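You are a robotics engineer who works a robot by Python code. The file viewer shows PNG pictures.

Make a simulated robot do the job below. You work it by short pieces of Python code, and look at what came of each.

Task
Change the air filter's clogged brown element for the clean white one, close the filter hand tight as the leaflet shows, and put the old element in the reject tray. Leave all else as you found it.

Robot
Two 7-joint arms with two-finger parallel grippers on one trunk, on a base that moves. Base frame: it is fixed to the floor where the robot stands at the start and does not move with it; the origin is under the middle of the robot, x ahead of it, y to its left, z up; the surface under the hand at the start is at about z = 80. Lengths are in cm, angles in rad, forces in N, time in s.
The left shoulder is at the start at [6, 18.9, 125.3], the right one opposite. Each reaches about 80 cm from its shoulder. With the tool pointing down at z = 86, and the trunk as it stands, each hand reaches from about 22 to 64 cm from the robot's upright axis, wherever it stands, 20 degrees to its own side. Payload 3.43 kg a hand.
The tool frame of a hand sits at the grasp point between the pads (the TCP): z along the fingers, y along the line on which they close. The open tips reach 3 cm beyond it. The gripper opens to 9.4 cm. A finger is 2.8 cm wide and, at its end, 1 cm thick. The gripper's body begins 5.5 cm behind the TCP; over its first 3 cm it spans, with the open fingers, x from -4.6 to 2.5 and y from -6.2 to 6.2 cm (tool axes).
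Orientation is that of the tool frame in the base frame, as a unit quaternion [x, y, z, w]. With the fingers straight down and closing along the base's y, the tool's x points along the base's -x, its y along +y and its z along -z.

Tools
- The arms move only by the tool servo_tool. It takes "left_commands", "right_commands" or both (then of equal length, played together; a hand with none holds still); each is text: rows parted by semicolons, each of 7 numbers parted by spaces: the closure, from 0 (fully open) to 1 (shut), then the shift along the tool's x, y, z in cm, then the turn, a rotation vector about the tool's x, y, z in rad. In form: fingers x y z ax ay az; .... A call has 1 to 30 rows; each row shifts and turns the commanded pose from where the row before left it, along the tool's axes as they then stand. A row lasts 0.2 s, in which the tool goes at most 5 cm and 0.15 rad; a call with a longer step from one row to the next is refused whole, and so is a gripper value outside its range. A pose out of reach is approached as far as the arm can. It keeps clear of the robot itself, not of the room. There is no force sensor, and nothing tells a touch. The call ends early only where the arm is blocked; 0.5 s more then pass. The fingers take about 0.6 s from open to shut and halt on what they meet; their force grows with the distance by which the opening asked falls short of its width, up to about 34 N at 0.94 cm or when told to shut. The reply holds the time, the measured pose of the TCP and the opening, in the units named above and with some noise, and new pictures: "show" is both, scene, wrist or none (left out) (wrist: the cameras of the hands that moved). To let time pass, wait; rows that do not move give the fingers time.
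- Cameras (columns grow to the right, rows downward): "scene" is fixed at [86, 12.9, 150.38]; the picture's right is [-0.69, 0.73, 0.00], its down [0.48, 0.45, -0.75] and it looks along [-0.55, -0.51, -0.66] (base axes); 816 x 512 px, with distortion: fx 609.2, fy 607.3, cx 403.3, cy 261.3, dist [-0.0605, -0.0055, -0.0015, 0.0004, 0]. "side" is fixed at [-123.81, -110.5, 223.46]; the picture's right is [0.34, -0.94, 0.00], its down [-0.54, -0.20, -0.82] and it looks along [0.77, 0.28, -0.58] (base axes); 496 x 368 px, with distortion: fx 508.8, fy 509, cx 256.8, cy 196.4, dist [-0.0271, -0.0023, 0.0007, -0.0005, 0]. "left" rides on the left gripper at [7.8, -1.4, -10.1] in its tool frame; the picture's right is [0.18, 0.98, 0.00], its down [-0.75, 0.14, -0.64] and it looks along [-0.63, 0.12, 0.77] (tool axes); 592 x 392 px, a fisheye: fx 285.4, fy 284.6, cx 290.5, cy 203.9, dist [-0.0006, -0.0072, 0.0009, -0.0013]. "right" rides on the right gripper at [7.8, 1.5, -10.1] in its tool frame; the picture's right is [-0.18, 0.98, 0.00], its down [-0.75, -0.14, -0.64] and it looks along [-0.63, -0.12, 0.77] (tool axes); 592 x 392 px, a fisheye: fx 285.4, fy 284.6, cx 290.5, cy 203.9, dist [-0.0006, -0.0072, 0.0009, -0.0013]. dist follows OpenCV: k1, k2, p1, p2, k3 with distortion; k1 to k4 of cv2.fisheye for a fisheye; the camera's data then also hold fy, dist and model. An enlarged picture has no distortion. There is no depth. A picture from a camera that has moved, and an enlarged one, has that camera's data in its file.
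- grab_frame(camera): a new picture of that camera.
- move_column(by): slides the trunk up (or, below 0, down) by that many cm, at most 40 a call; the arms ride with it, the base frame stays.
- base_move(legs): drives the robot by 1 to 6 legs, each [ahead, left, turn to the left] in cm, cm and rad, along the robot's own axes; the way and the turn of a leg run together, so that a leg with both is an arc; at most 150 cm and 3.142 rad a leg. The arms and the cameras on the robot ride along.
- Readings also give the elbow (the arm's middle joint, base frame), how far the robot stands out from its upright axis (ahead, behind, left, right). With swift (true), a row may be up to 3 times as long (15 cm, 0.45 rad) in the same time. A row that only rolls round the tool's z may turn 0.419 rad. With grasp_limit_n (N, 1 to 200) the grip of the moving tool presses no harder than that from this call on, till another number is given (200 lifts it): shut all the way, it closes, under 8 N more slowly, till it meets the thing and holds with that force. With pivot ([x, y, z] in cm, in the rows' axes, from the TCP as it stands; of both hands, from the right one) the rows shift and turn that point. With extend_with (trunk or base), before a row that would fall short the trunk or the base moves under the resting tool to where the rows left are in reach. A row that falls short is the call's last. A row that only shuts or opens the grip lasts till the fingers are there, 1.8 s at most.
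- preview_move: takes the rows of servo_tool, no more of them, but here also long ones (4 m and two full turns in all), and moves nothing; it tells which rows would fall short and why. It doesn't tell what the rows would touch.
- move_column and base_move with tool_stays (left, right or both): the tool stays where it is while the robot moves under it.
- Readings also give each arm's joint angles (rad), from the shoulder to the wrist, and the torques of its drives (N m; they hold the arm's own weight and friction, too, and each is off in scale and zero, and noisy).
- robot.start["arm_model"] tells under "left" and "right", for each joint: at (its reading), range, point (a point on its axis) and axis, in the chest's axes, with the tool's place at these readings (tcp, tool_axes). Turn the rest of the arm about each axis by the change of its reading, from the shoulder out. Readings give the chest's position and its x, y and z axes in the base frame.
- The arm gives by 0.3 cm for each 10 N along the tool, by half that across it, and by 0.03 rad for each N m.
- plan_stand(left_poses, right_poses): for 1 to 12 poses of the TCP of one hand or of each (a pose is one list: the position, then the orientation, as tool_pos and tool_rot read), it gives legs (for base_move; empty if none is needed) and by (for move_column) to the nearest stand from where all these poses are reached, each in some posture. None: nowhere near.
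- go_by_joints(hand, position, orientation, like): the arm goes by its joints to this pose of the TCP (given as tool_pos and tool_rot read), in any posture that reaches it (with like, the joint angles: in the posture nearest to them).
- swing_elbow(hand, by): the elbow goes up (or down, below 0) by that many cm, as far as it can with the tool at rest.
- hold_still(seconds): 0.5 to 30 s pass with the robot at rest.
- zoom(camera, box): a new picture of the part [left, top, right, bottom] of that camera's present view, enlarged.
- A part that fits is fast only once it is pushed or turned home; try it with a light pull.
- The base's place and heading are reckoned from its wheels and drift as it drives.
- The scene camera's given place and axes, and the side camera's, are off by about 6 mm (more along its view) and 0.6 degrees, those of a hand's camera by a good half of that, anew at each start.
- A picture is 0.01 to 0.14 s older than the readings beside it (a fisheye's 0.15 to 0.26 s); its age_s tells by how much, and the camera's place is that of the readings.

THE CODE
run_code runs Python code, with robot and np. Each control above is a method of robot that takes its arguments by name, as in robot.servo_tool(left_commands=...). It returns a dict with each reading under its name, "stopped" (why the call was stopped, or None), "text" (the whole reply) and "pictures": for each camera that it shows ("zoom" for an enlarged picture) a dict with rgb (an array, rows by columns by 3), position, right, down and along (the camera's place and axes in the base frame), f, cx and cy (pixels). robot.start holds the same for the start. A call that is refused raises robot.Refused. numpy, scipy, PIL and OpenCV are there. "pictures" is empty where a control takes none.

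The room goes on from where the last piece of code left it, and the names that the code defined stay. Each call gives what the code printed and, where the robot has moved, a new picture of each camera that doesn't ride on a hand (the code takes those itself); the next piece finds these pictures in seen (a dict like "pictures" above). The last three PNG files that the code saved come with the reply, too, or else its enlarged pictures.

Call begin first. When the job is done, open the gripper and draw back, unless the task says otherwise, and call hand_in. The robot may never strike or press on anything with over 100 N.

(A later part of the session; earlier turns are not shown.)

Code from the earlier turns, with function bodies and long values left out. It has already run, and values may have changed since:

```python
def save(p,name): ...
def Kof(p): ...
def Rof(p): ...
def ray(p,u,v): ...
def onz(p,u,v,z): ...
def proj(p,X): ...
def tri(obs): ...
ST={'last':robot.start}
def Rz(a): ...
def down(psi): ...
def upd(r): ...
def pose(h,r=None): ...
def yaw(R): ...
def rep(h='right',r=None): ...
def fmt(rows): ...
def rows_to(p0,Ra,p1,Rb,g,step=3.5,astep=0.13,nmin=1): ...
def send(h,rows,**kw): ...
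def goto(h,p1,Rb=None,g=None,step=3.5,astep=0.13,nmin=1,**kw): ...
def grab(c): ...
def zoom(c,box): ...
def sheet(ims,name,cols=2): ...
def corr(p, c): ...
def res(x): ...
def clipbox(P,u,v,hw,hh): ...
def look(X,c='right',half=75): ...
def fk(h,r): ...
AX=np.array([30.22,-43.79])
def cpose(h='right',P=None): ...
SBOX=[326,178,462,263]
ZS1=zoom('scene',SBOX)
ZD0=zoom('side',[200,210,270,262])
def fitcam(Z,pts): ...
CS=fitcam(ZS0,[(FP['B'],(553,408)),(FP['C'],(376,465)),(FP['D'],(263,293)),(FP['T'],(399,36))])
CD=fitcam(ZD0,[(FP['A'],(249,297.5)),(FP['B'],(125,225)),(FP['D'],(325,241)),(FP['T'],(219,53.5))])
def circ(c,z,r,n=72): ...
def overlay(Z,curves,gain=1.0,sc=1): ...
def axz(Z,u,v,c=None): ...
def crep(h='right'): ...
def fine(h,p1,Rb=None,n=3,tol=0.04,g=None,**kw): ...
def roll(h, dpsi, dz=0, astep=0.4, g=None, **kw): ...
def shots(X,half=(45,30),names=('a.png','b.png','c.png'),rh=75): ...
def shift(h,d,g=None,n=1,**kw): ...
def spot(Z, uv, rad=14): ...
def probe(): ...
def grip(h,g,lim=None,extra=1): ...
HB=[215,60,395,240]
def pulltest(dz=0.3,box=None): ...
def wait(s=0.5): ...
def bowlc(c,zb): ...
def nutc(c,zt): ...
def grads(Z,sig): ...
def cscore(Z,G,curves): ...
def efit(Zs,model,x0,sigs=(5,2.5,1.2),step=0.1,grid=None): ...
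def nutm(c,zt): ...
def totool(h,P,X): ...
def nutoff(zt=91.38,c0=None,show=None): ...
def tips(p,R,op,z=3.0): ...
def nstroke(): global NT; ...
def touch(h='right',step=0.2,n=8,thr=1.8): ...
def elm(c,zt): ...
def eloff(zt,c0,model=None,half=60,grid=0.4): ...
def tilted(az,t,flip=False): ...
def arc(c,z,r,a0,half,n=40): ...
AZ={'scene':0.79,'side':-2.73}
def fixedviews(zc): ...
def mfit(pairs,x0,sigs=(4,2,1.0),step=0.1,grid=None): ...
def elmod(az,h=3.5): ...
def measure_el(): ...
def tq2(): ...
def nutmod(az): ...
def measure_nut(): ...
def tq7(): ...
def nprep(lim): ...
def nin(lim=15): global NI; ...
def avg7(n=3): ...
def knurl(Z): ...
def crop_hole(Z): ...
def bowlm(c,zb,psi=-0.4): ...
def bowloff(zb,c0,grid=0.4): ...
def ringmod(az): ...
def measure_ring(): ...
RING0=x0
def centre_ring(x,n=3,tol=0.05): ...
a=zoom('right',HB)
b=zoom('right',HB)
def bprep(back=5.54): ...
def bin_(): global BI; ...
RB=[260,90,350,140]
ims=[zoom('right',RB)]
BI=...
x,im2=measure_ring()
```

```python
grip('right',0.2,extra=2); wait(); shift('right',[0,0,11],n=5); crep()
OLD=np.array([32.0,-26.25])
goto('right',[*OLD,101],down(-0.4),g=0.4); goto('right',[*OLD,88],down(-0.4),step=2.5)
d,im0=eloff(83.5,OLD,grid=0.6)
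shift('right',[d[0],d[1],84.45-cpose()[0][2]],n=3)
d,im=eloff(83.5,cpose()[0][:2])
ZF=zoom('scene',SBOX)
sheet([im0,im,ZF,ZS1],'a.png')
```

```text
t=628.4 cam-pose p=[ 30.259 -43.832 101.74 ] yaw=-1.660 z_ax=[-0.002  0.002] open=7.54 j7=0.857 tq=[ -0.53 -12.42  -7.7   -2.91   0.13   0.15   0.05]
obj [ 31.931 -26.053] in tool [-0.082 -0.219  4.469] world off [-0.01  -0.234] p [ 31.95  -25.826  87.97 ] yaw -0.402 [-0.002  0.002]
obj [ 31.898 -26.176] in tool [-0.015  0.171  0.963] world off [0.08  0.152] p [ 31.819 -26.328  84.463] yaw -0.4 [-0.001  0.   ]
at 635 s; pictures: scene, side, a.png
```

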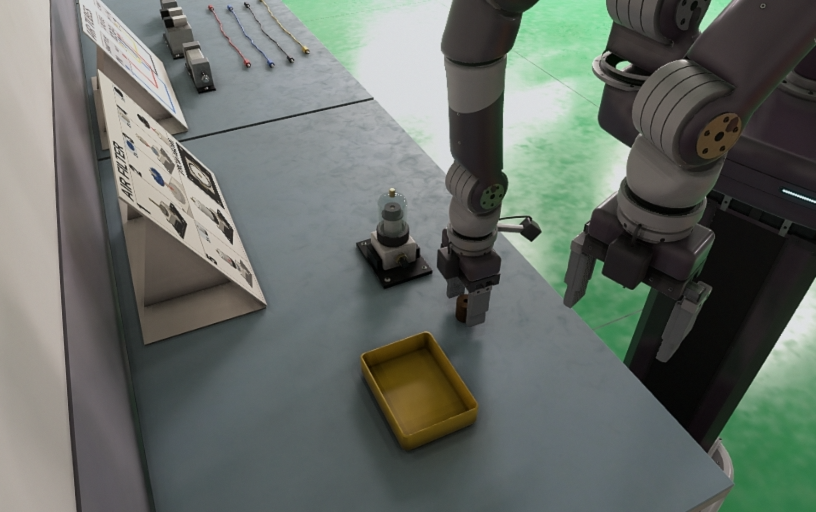

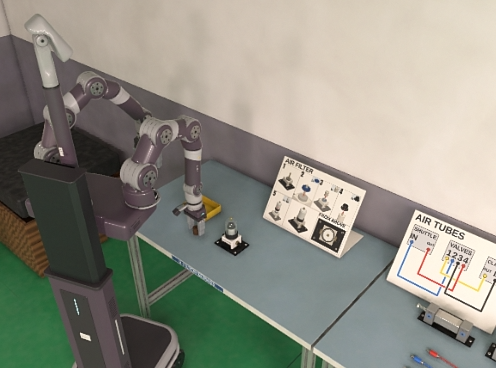

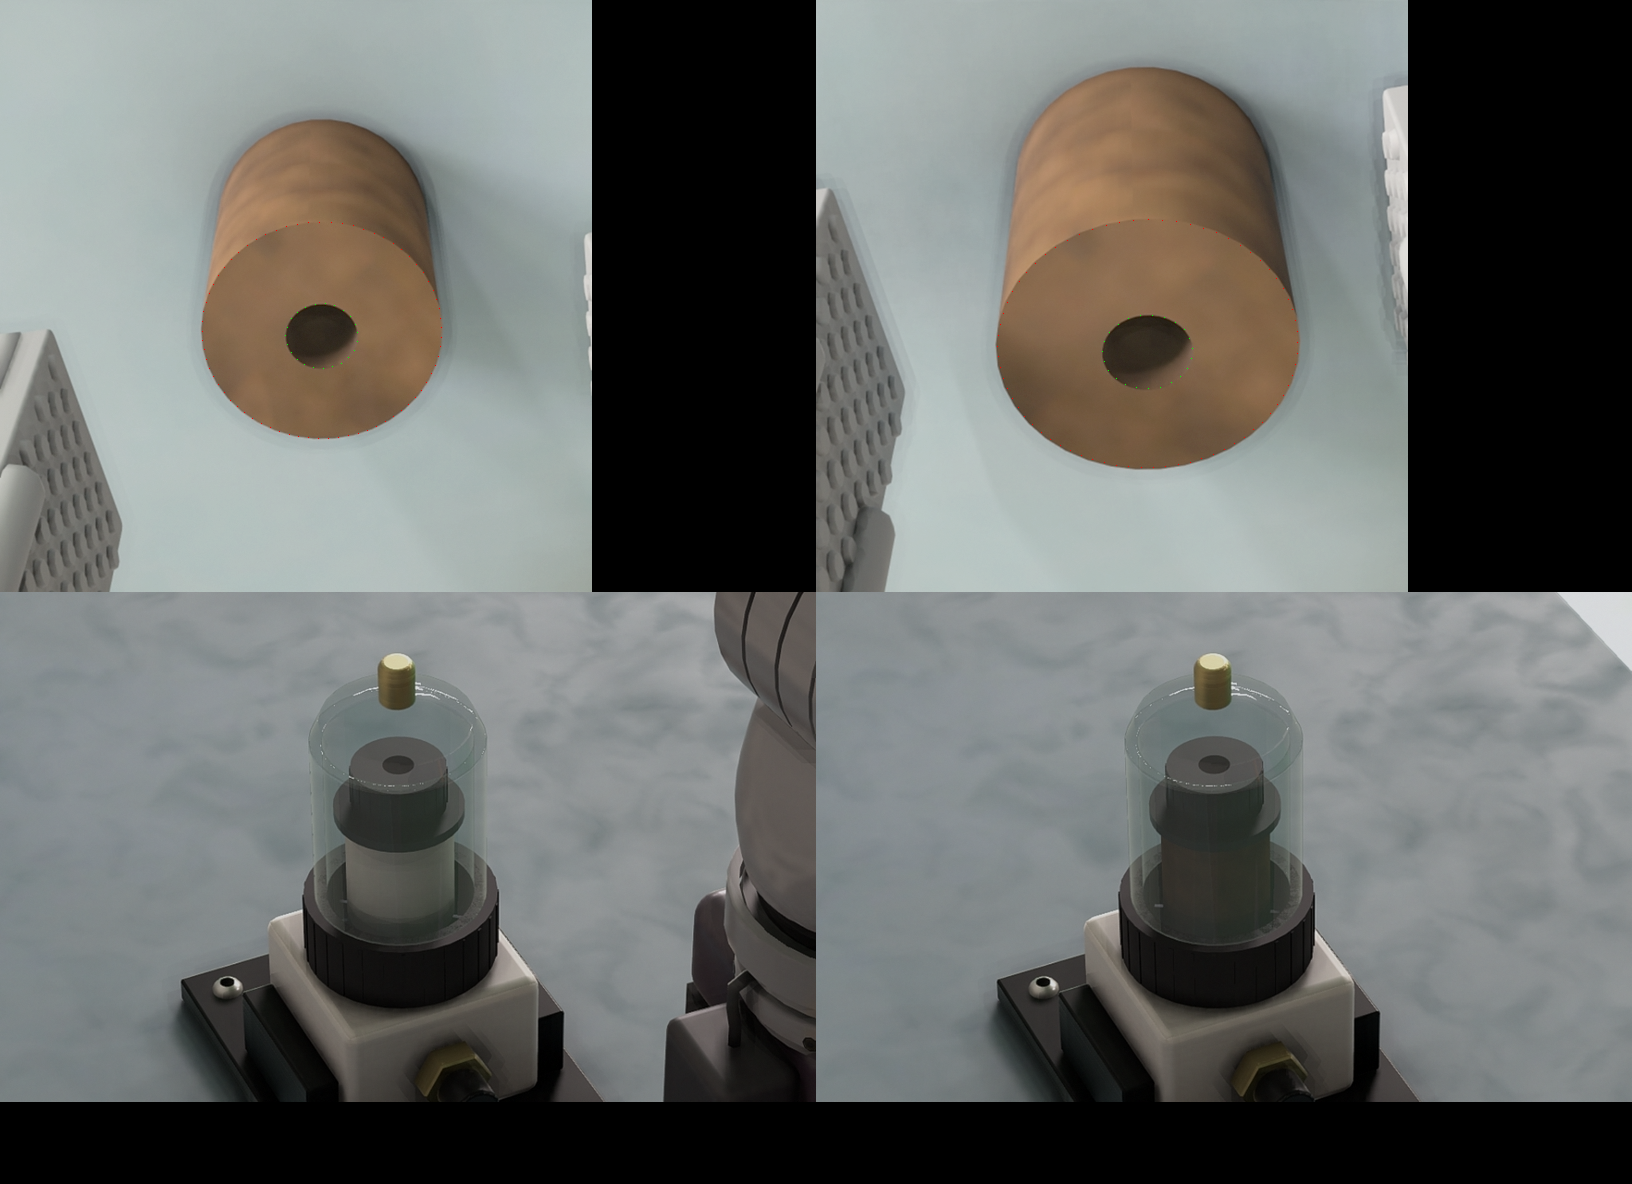

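```python
shift('right',[0.05,0.1,0]); grip('right',0.62); grip('right',1.0,lim=15,extra=2); wait(); crep()
shift('right',[0,0,8],n=4)
TR=np.array([48.3,-21.2])
goto('right',[*TR,92.5],down(-0.37),step=2.5); wait(); P=grab('right')
goto('right',[*TR,85.6],down(-0.37),step=1.5); wait(); crep()
print(touch(thr=1.3,n=8))
o=shots([*TR,83],half=(70,35),rh=120)
sheet([P,o['right'],o['scene'],o['side']],'a.png')
```

```text
t=637.3 cam-pose p=[ 31.899 -26.357  84.394] yaw=-0.402 z_ax=[-0.004  0.004] open=2.89 j7=0.14 tq=[ -0.73 -12.24  -5.3   -0.43   0.12   0.01   0.02]
t=643.2 cam-pose p=[ 48.328 -21.589  85.516] yaw=-0.366 z_ax=[ 0.001 -0.   ] open=2.89 j7=0.307 tq=[ -0.43 -17.43  -7.39  -2.45   0.11   0.     0.03]
t=644.8 cam-pose p=[ 48.457 -21.505  85.363] yaw=-0.366 z_ax=[ 0.003 -0.   ] open=2.89 j7=0.307 tq=[ -0.13 -17.38  -7.    -2.41   0.14  -0.04   0.01]
t=645.3 cam-pose p=[ 48.289 -21.622  85.122] yaw=-0.367 z_ax=[ 0.002 -0.002] open=2.89 j7=0.305 tq=[ -0.37 -17.32  -7.19  -2.57   0.14   0.02   0.05]
t=645.8 cam-pose p=[ 48.2   -21.583  84.864] yaw=-0.367 z_ax=[0.001 0.001] open=2.89 j7=0.307 tq=[ -0.92 -17.49  -7.43  -2.46   0.08  -0.05   0.07]
t=646.3 cam-pose p=[ 48.278 -21.701  84.776] yaw=-0.368 z_ax=[0.001 0.001] open=2.89 j7=0.304 tq=[ -0.85 -16.06  -7.07  -2.78   0.07   0.     0.04]
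t=646.7 cam-pose p=[ 48.29  -21.697  84.763] yaw=-0.368 z_ax=[ 0. -0.] open=2.89 j7=0.305 tq=[ -0.99 -13.46  -6.26  -2.55   0.23  -0.2    0.01]
True
at 647 s; pictures: scene, side, a.png
```

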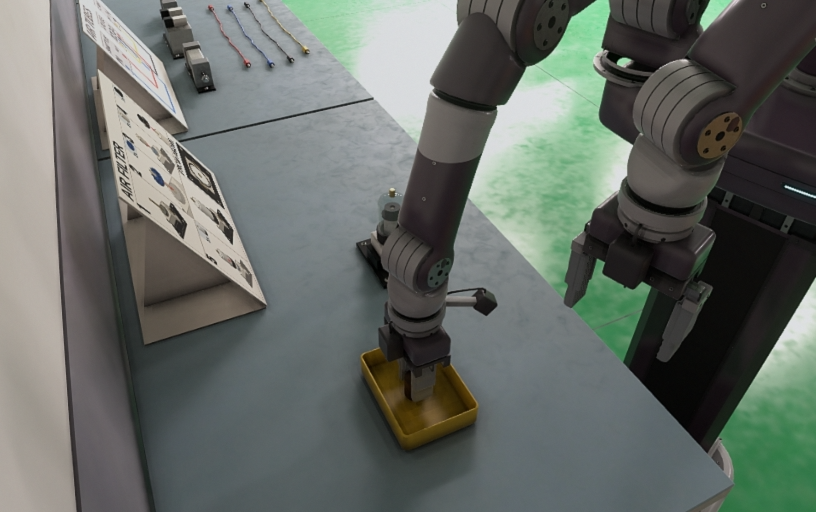

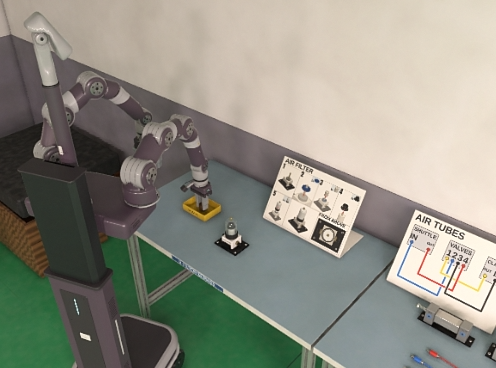

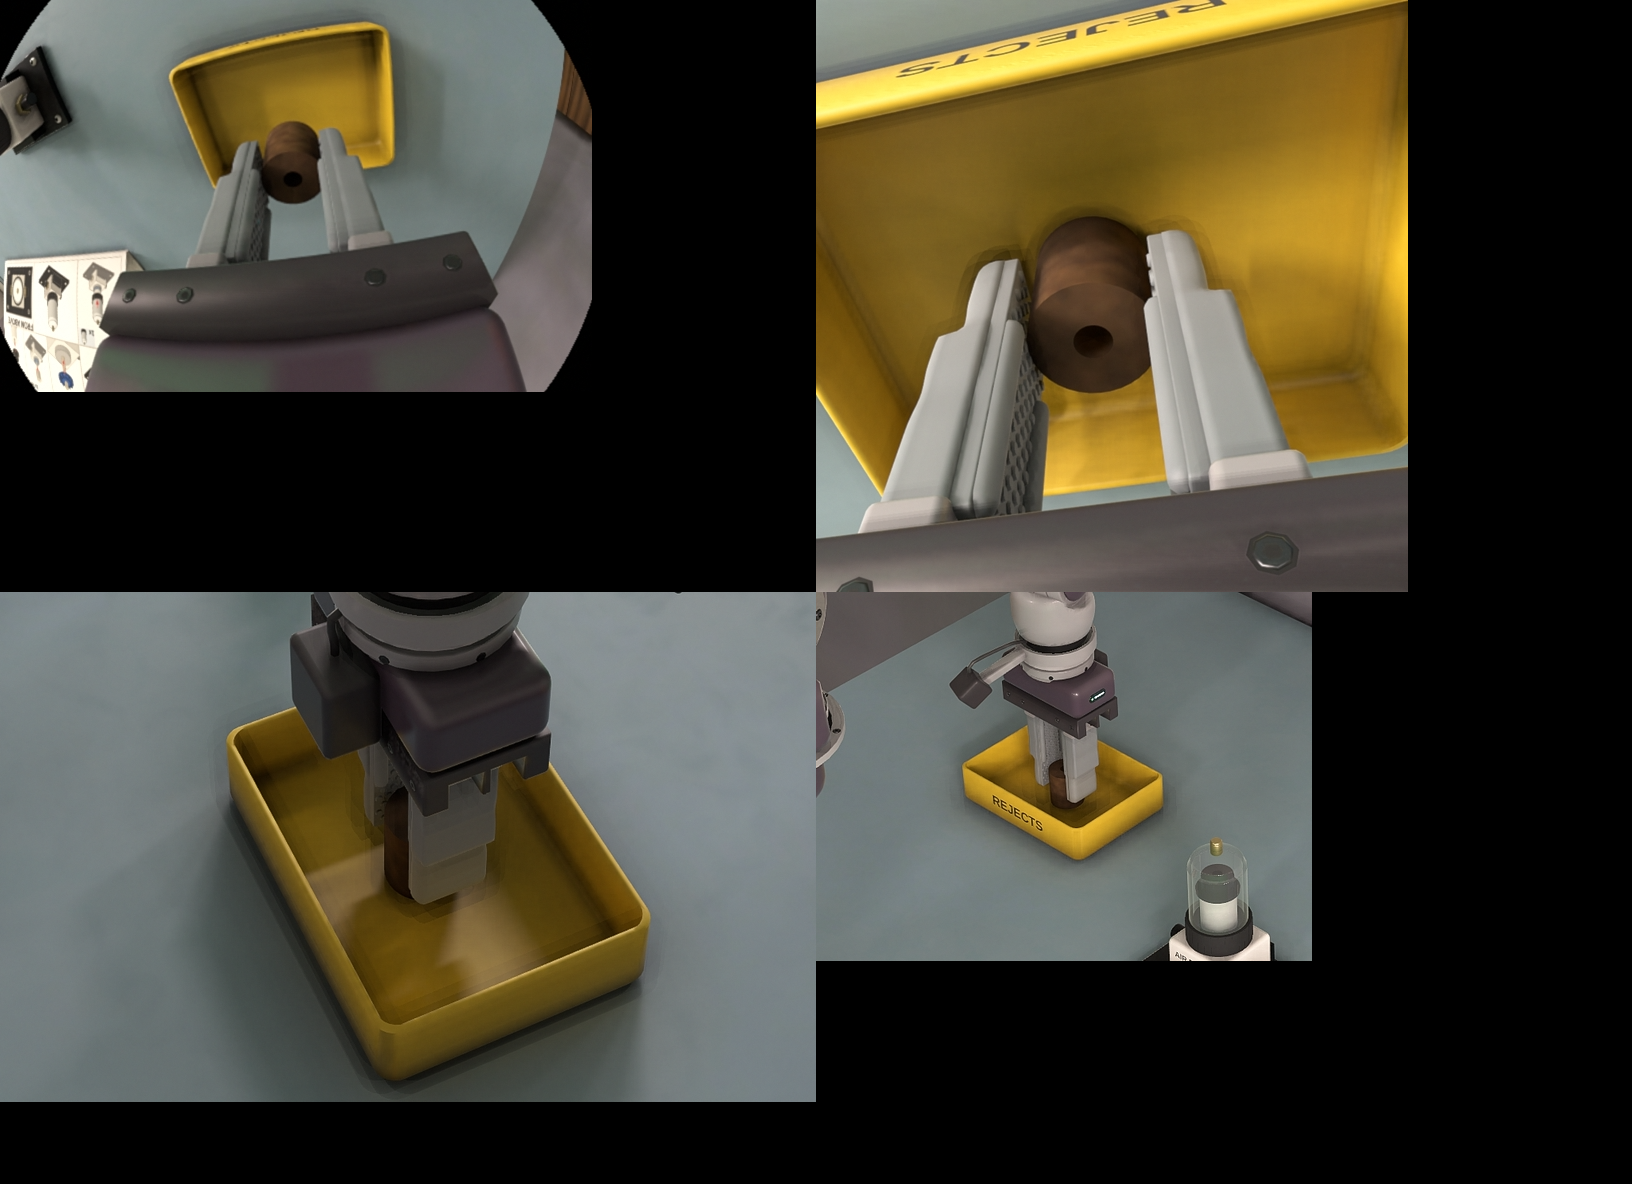

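```python
shift('right',[0,0,0.25]); grip('right',0.4,extra=2); shift('right',[0,0,21],n=7)
grip('right',0.0,lim=200,extra=2)
goto('right',[17.3,-53,108],down(0.0)); wait(2); rep()
ZF=zoom('scene',SBOX); ZFD=zoom('side',[200,210,270,262]); ZT2=zoom('scene',[320,322,530,454])
print('ring now',mfit([(corr(ZF,CS),ringmod(AZ['scene'])),(corr(ZFD,CD),ringmod(AZ['side']))],[*AX,85.0],grid=0.2,sigs=(3,1.8,1.0)),'at start',RING0)
for a,b in((ZS1,ZD0),(ZF,ZFD)):
    print('nut',mfit([(corr(a,CS),nutmod(AZ['scene'])),(corr(b,CD),nutmod(AZ['side']))],[*AX,91.38],sigs=(2,1.0),step=0.05))
sheet([ZF,ZFD,ZT2],'a.png')
```

```text
t=656.2 right p=[ 17.29 -52.66 107.72] yaw=-0.006 z_ax=[ 0.002  0.002 -1.   ] open=9.41 stop=None
   q=[ 1.25   0.288  0.508  1.792  0.005  0.553 -1.248] tq=[ -0.79 -11.86  -7.39  -3.64   0.06   0.11   0.05]
ring now [ 30.266 -43.754  85.016] at start [ 30.264 -43.754  85.016]
nut [ 30.255 -43.77   91.396]
nut [ 30.266 -43.759  91.394]
at 656 s; pictures: scene, side, a.png
```

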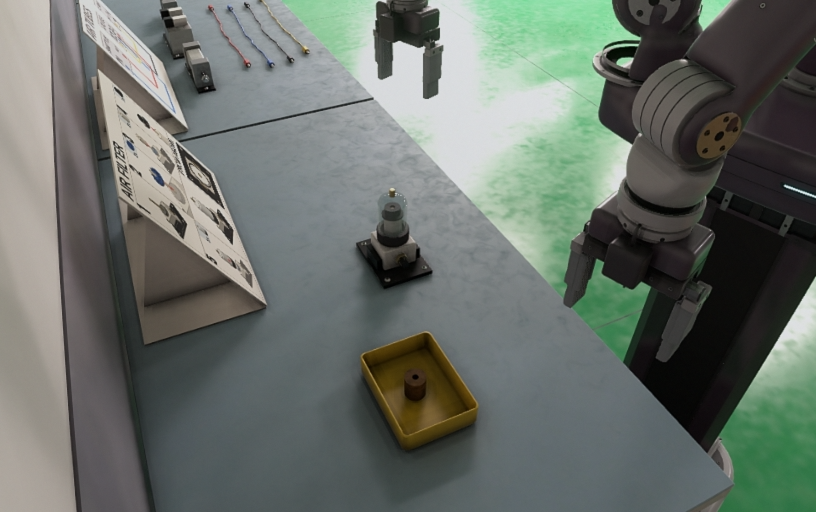

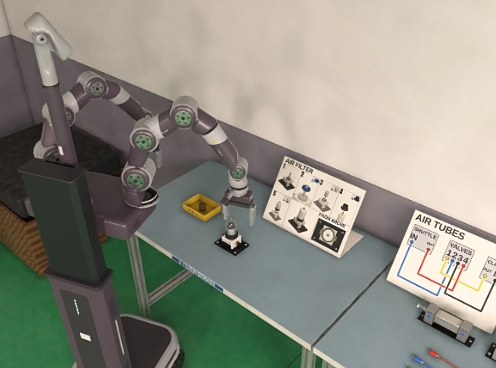

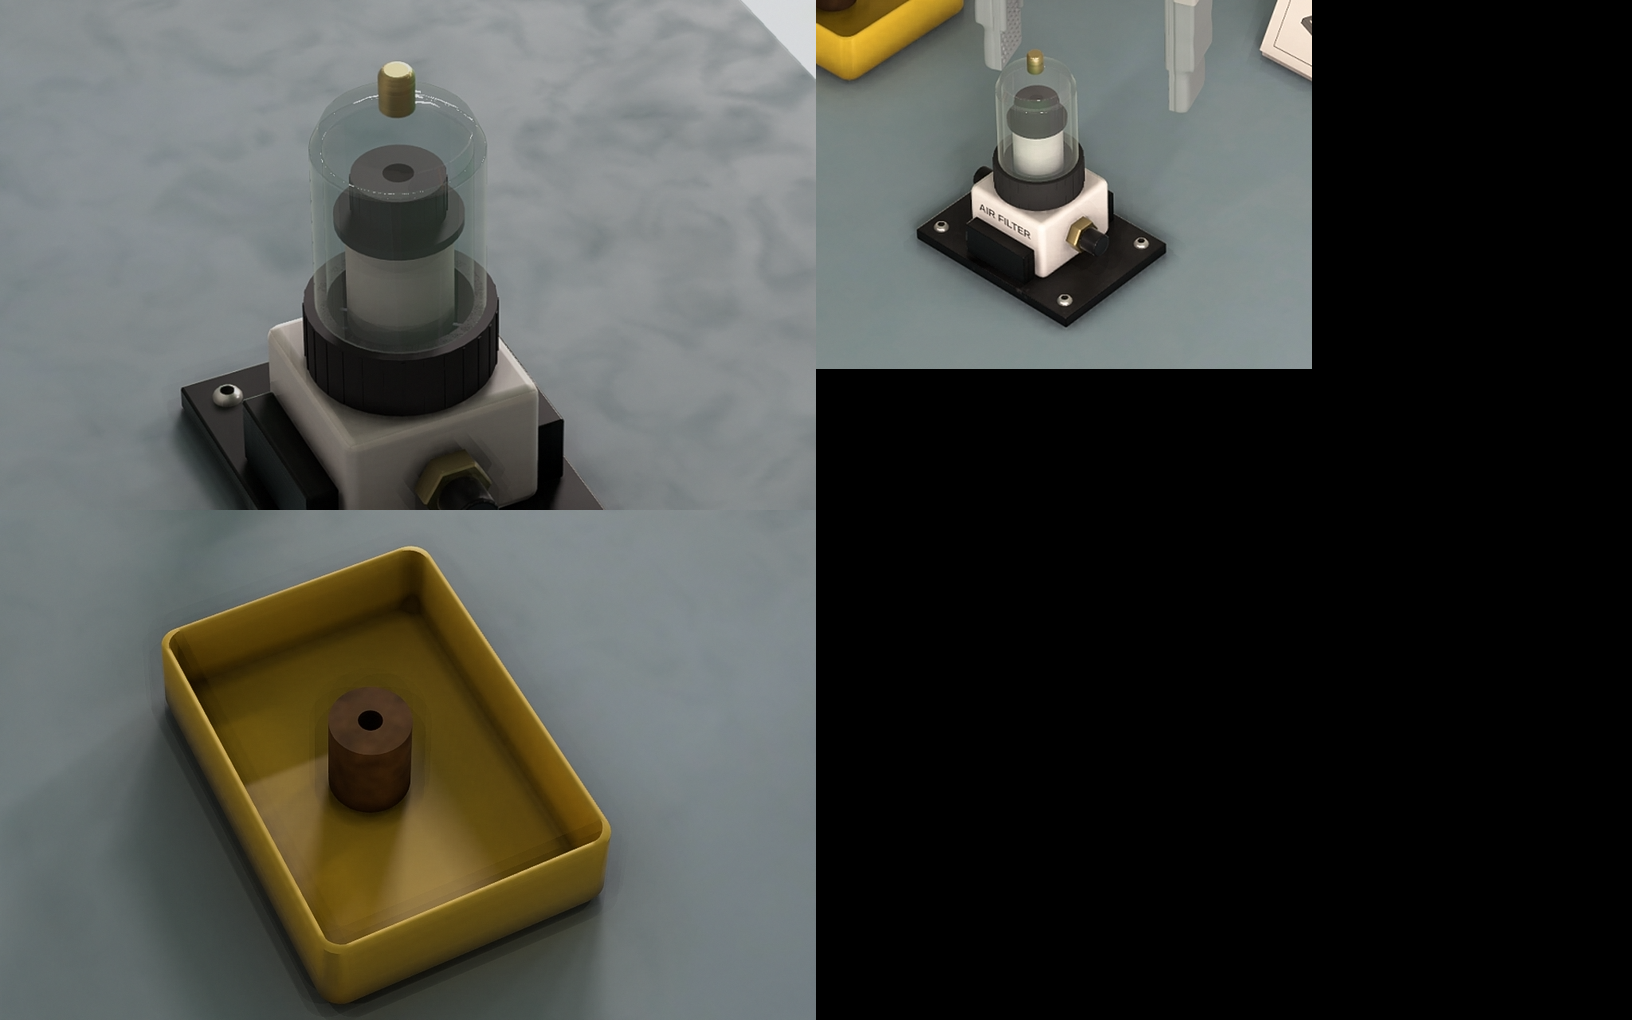

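Request:
hand_in()

```text
Handed in.
```

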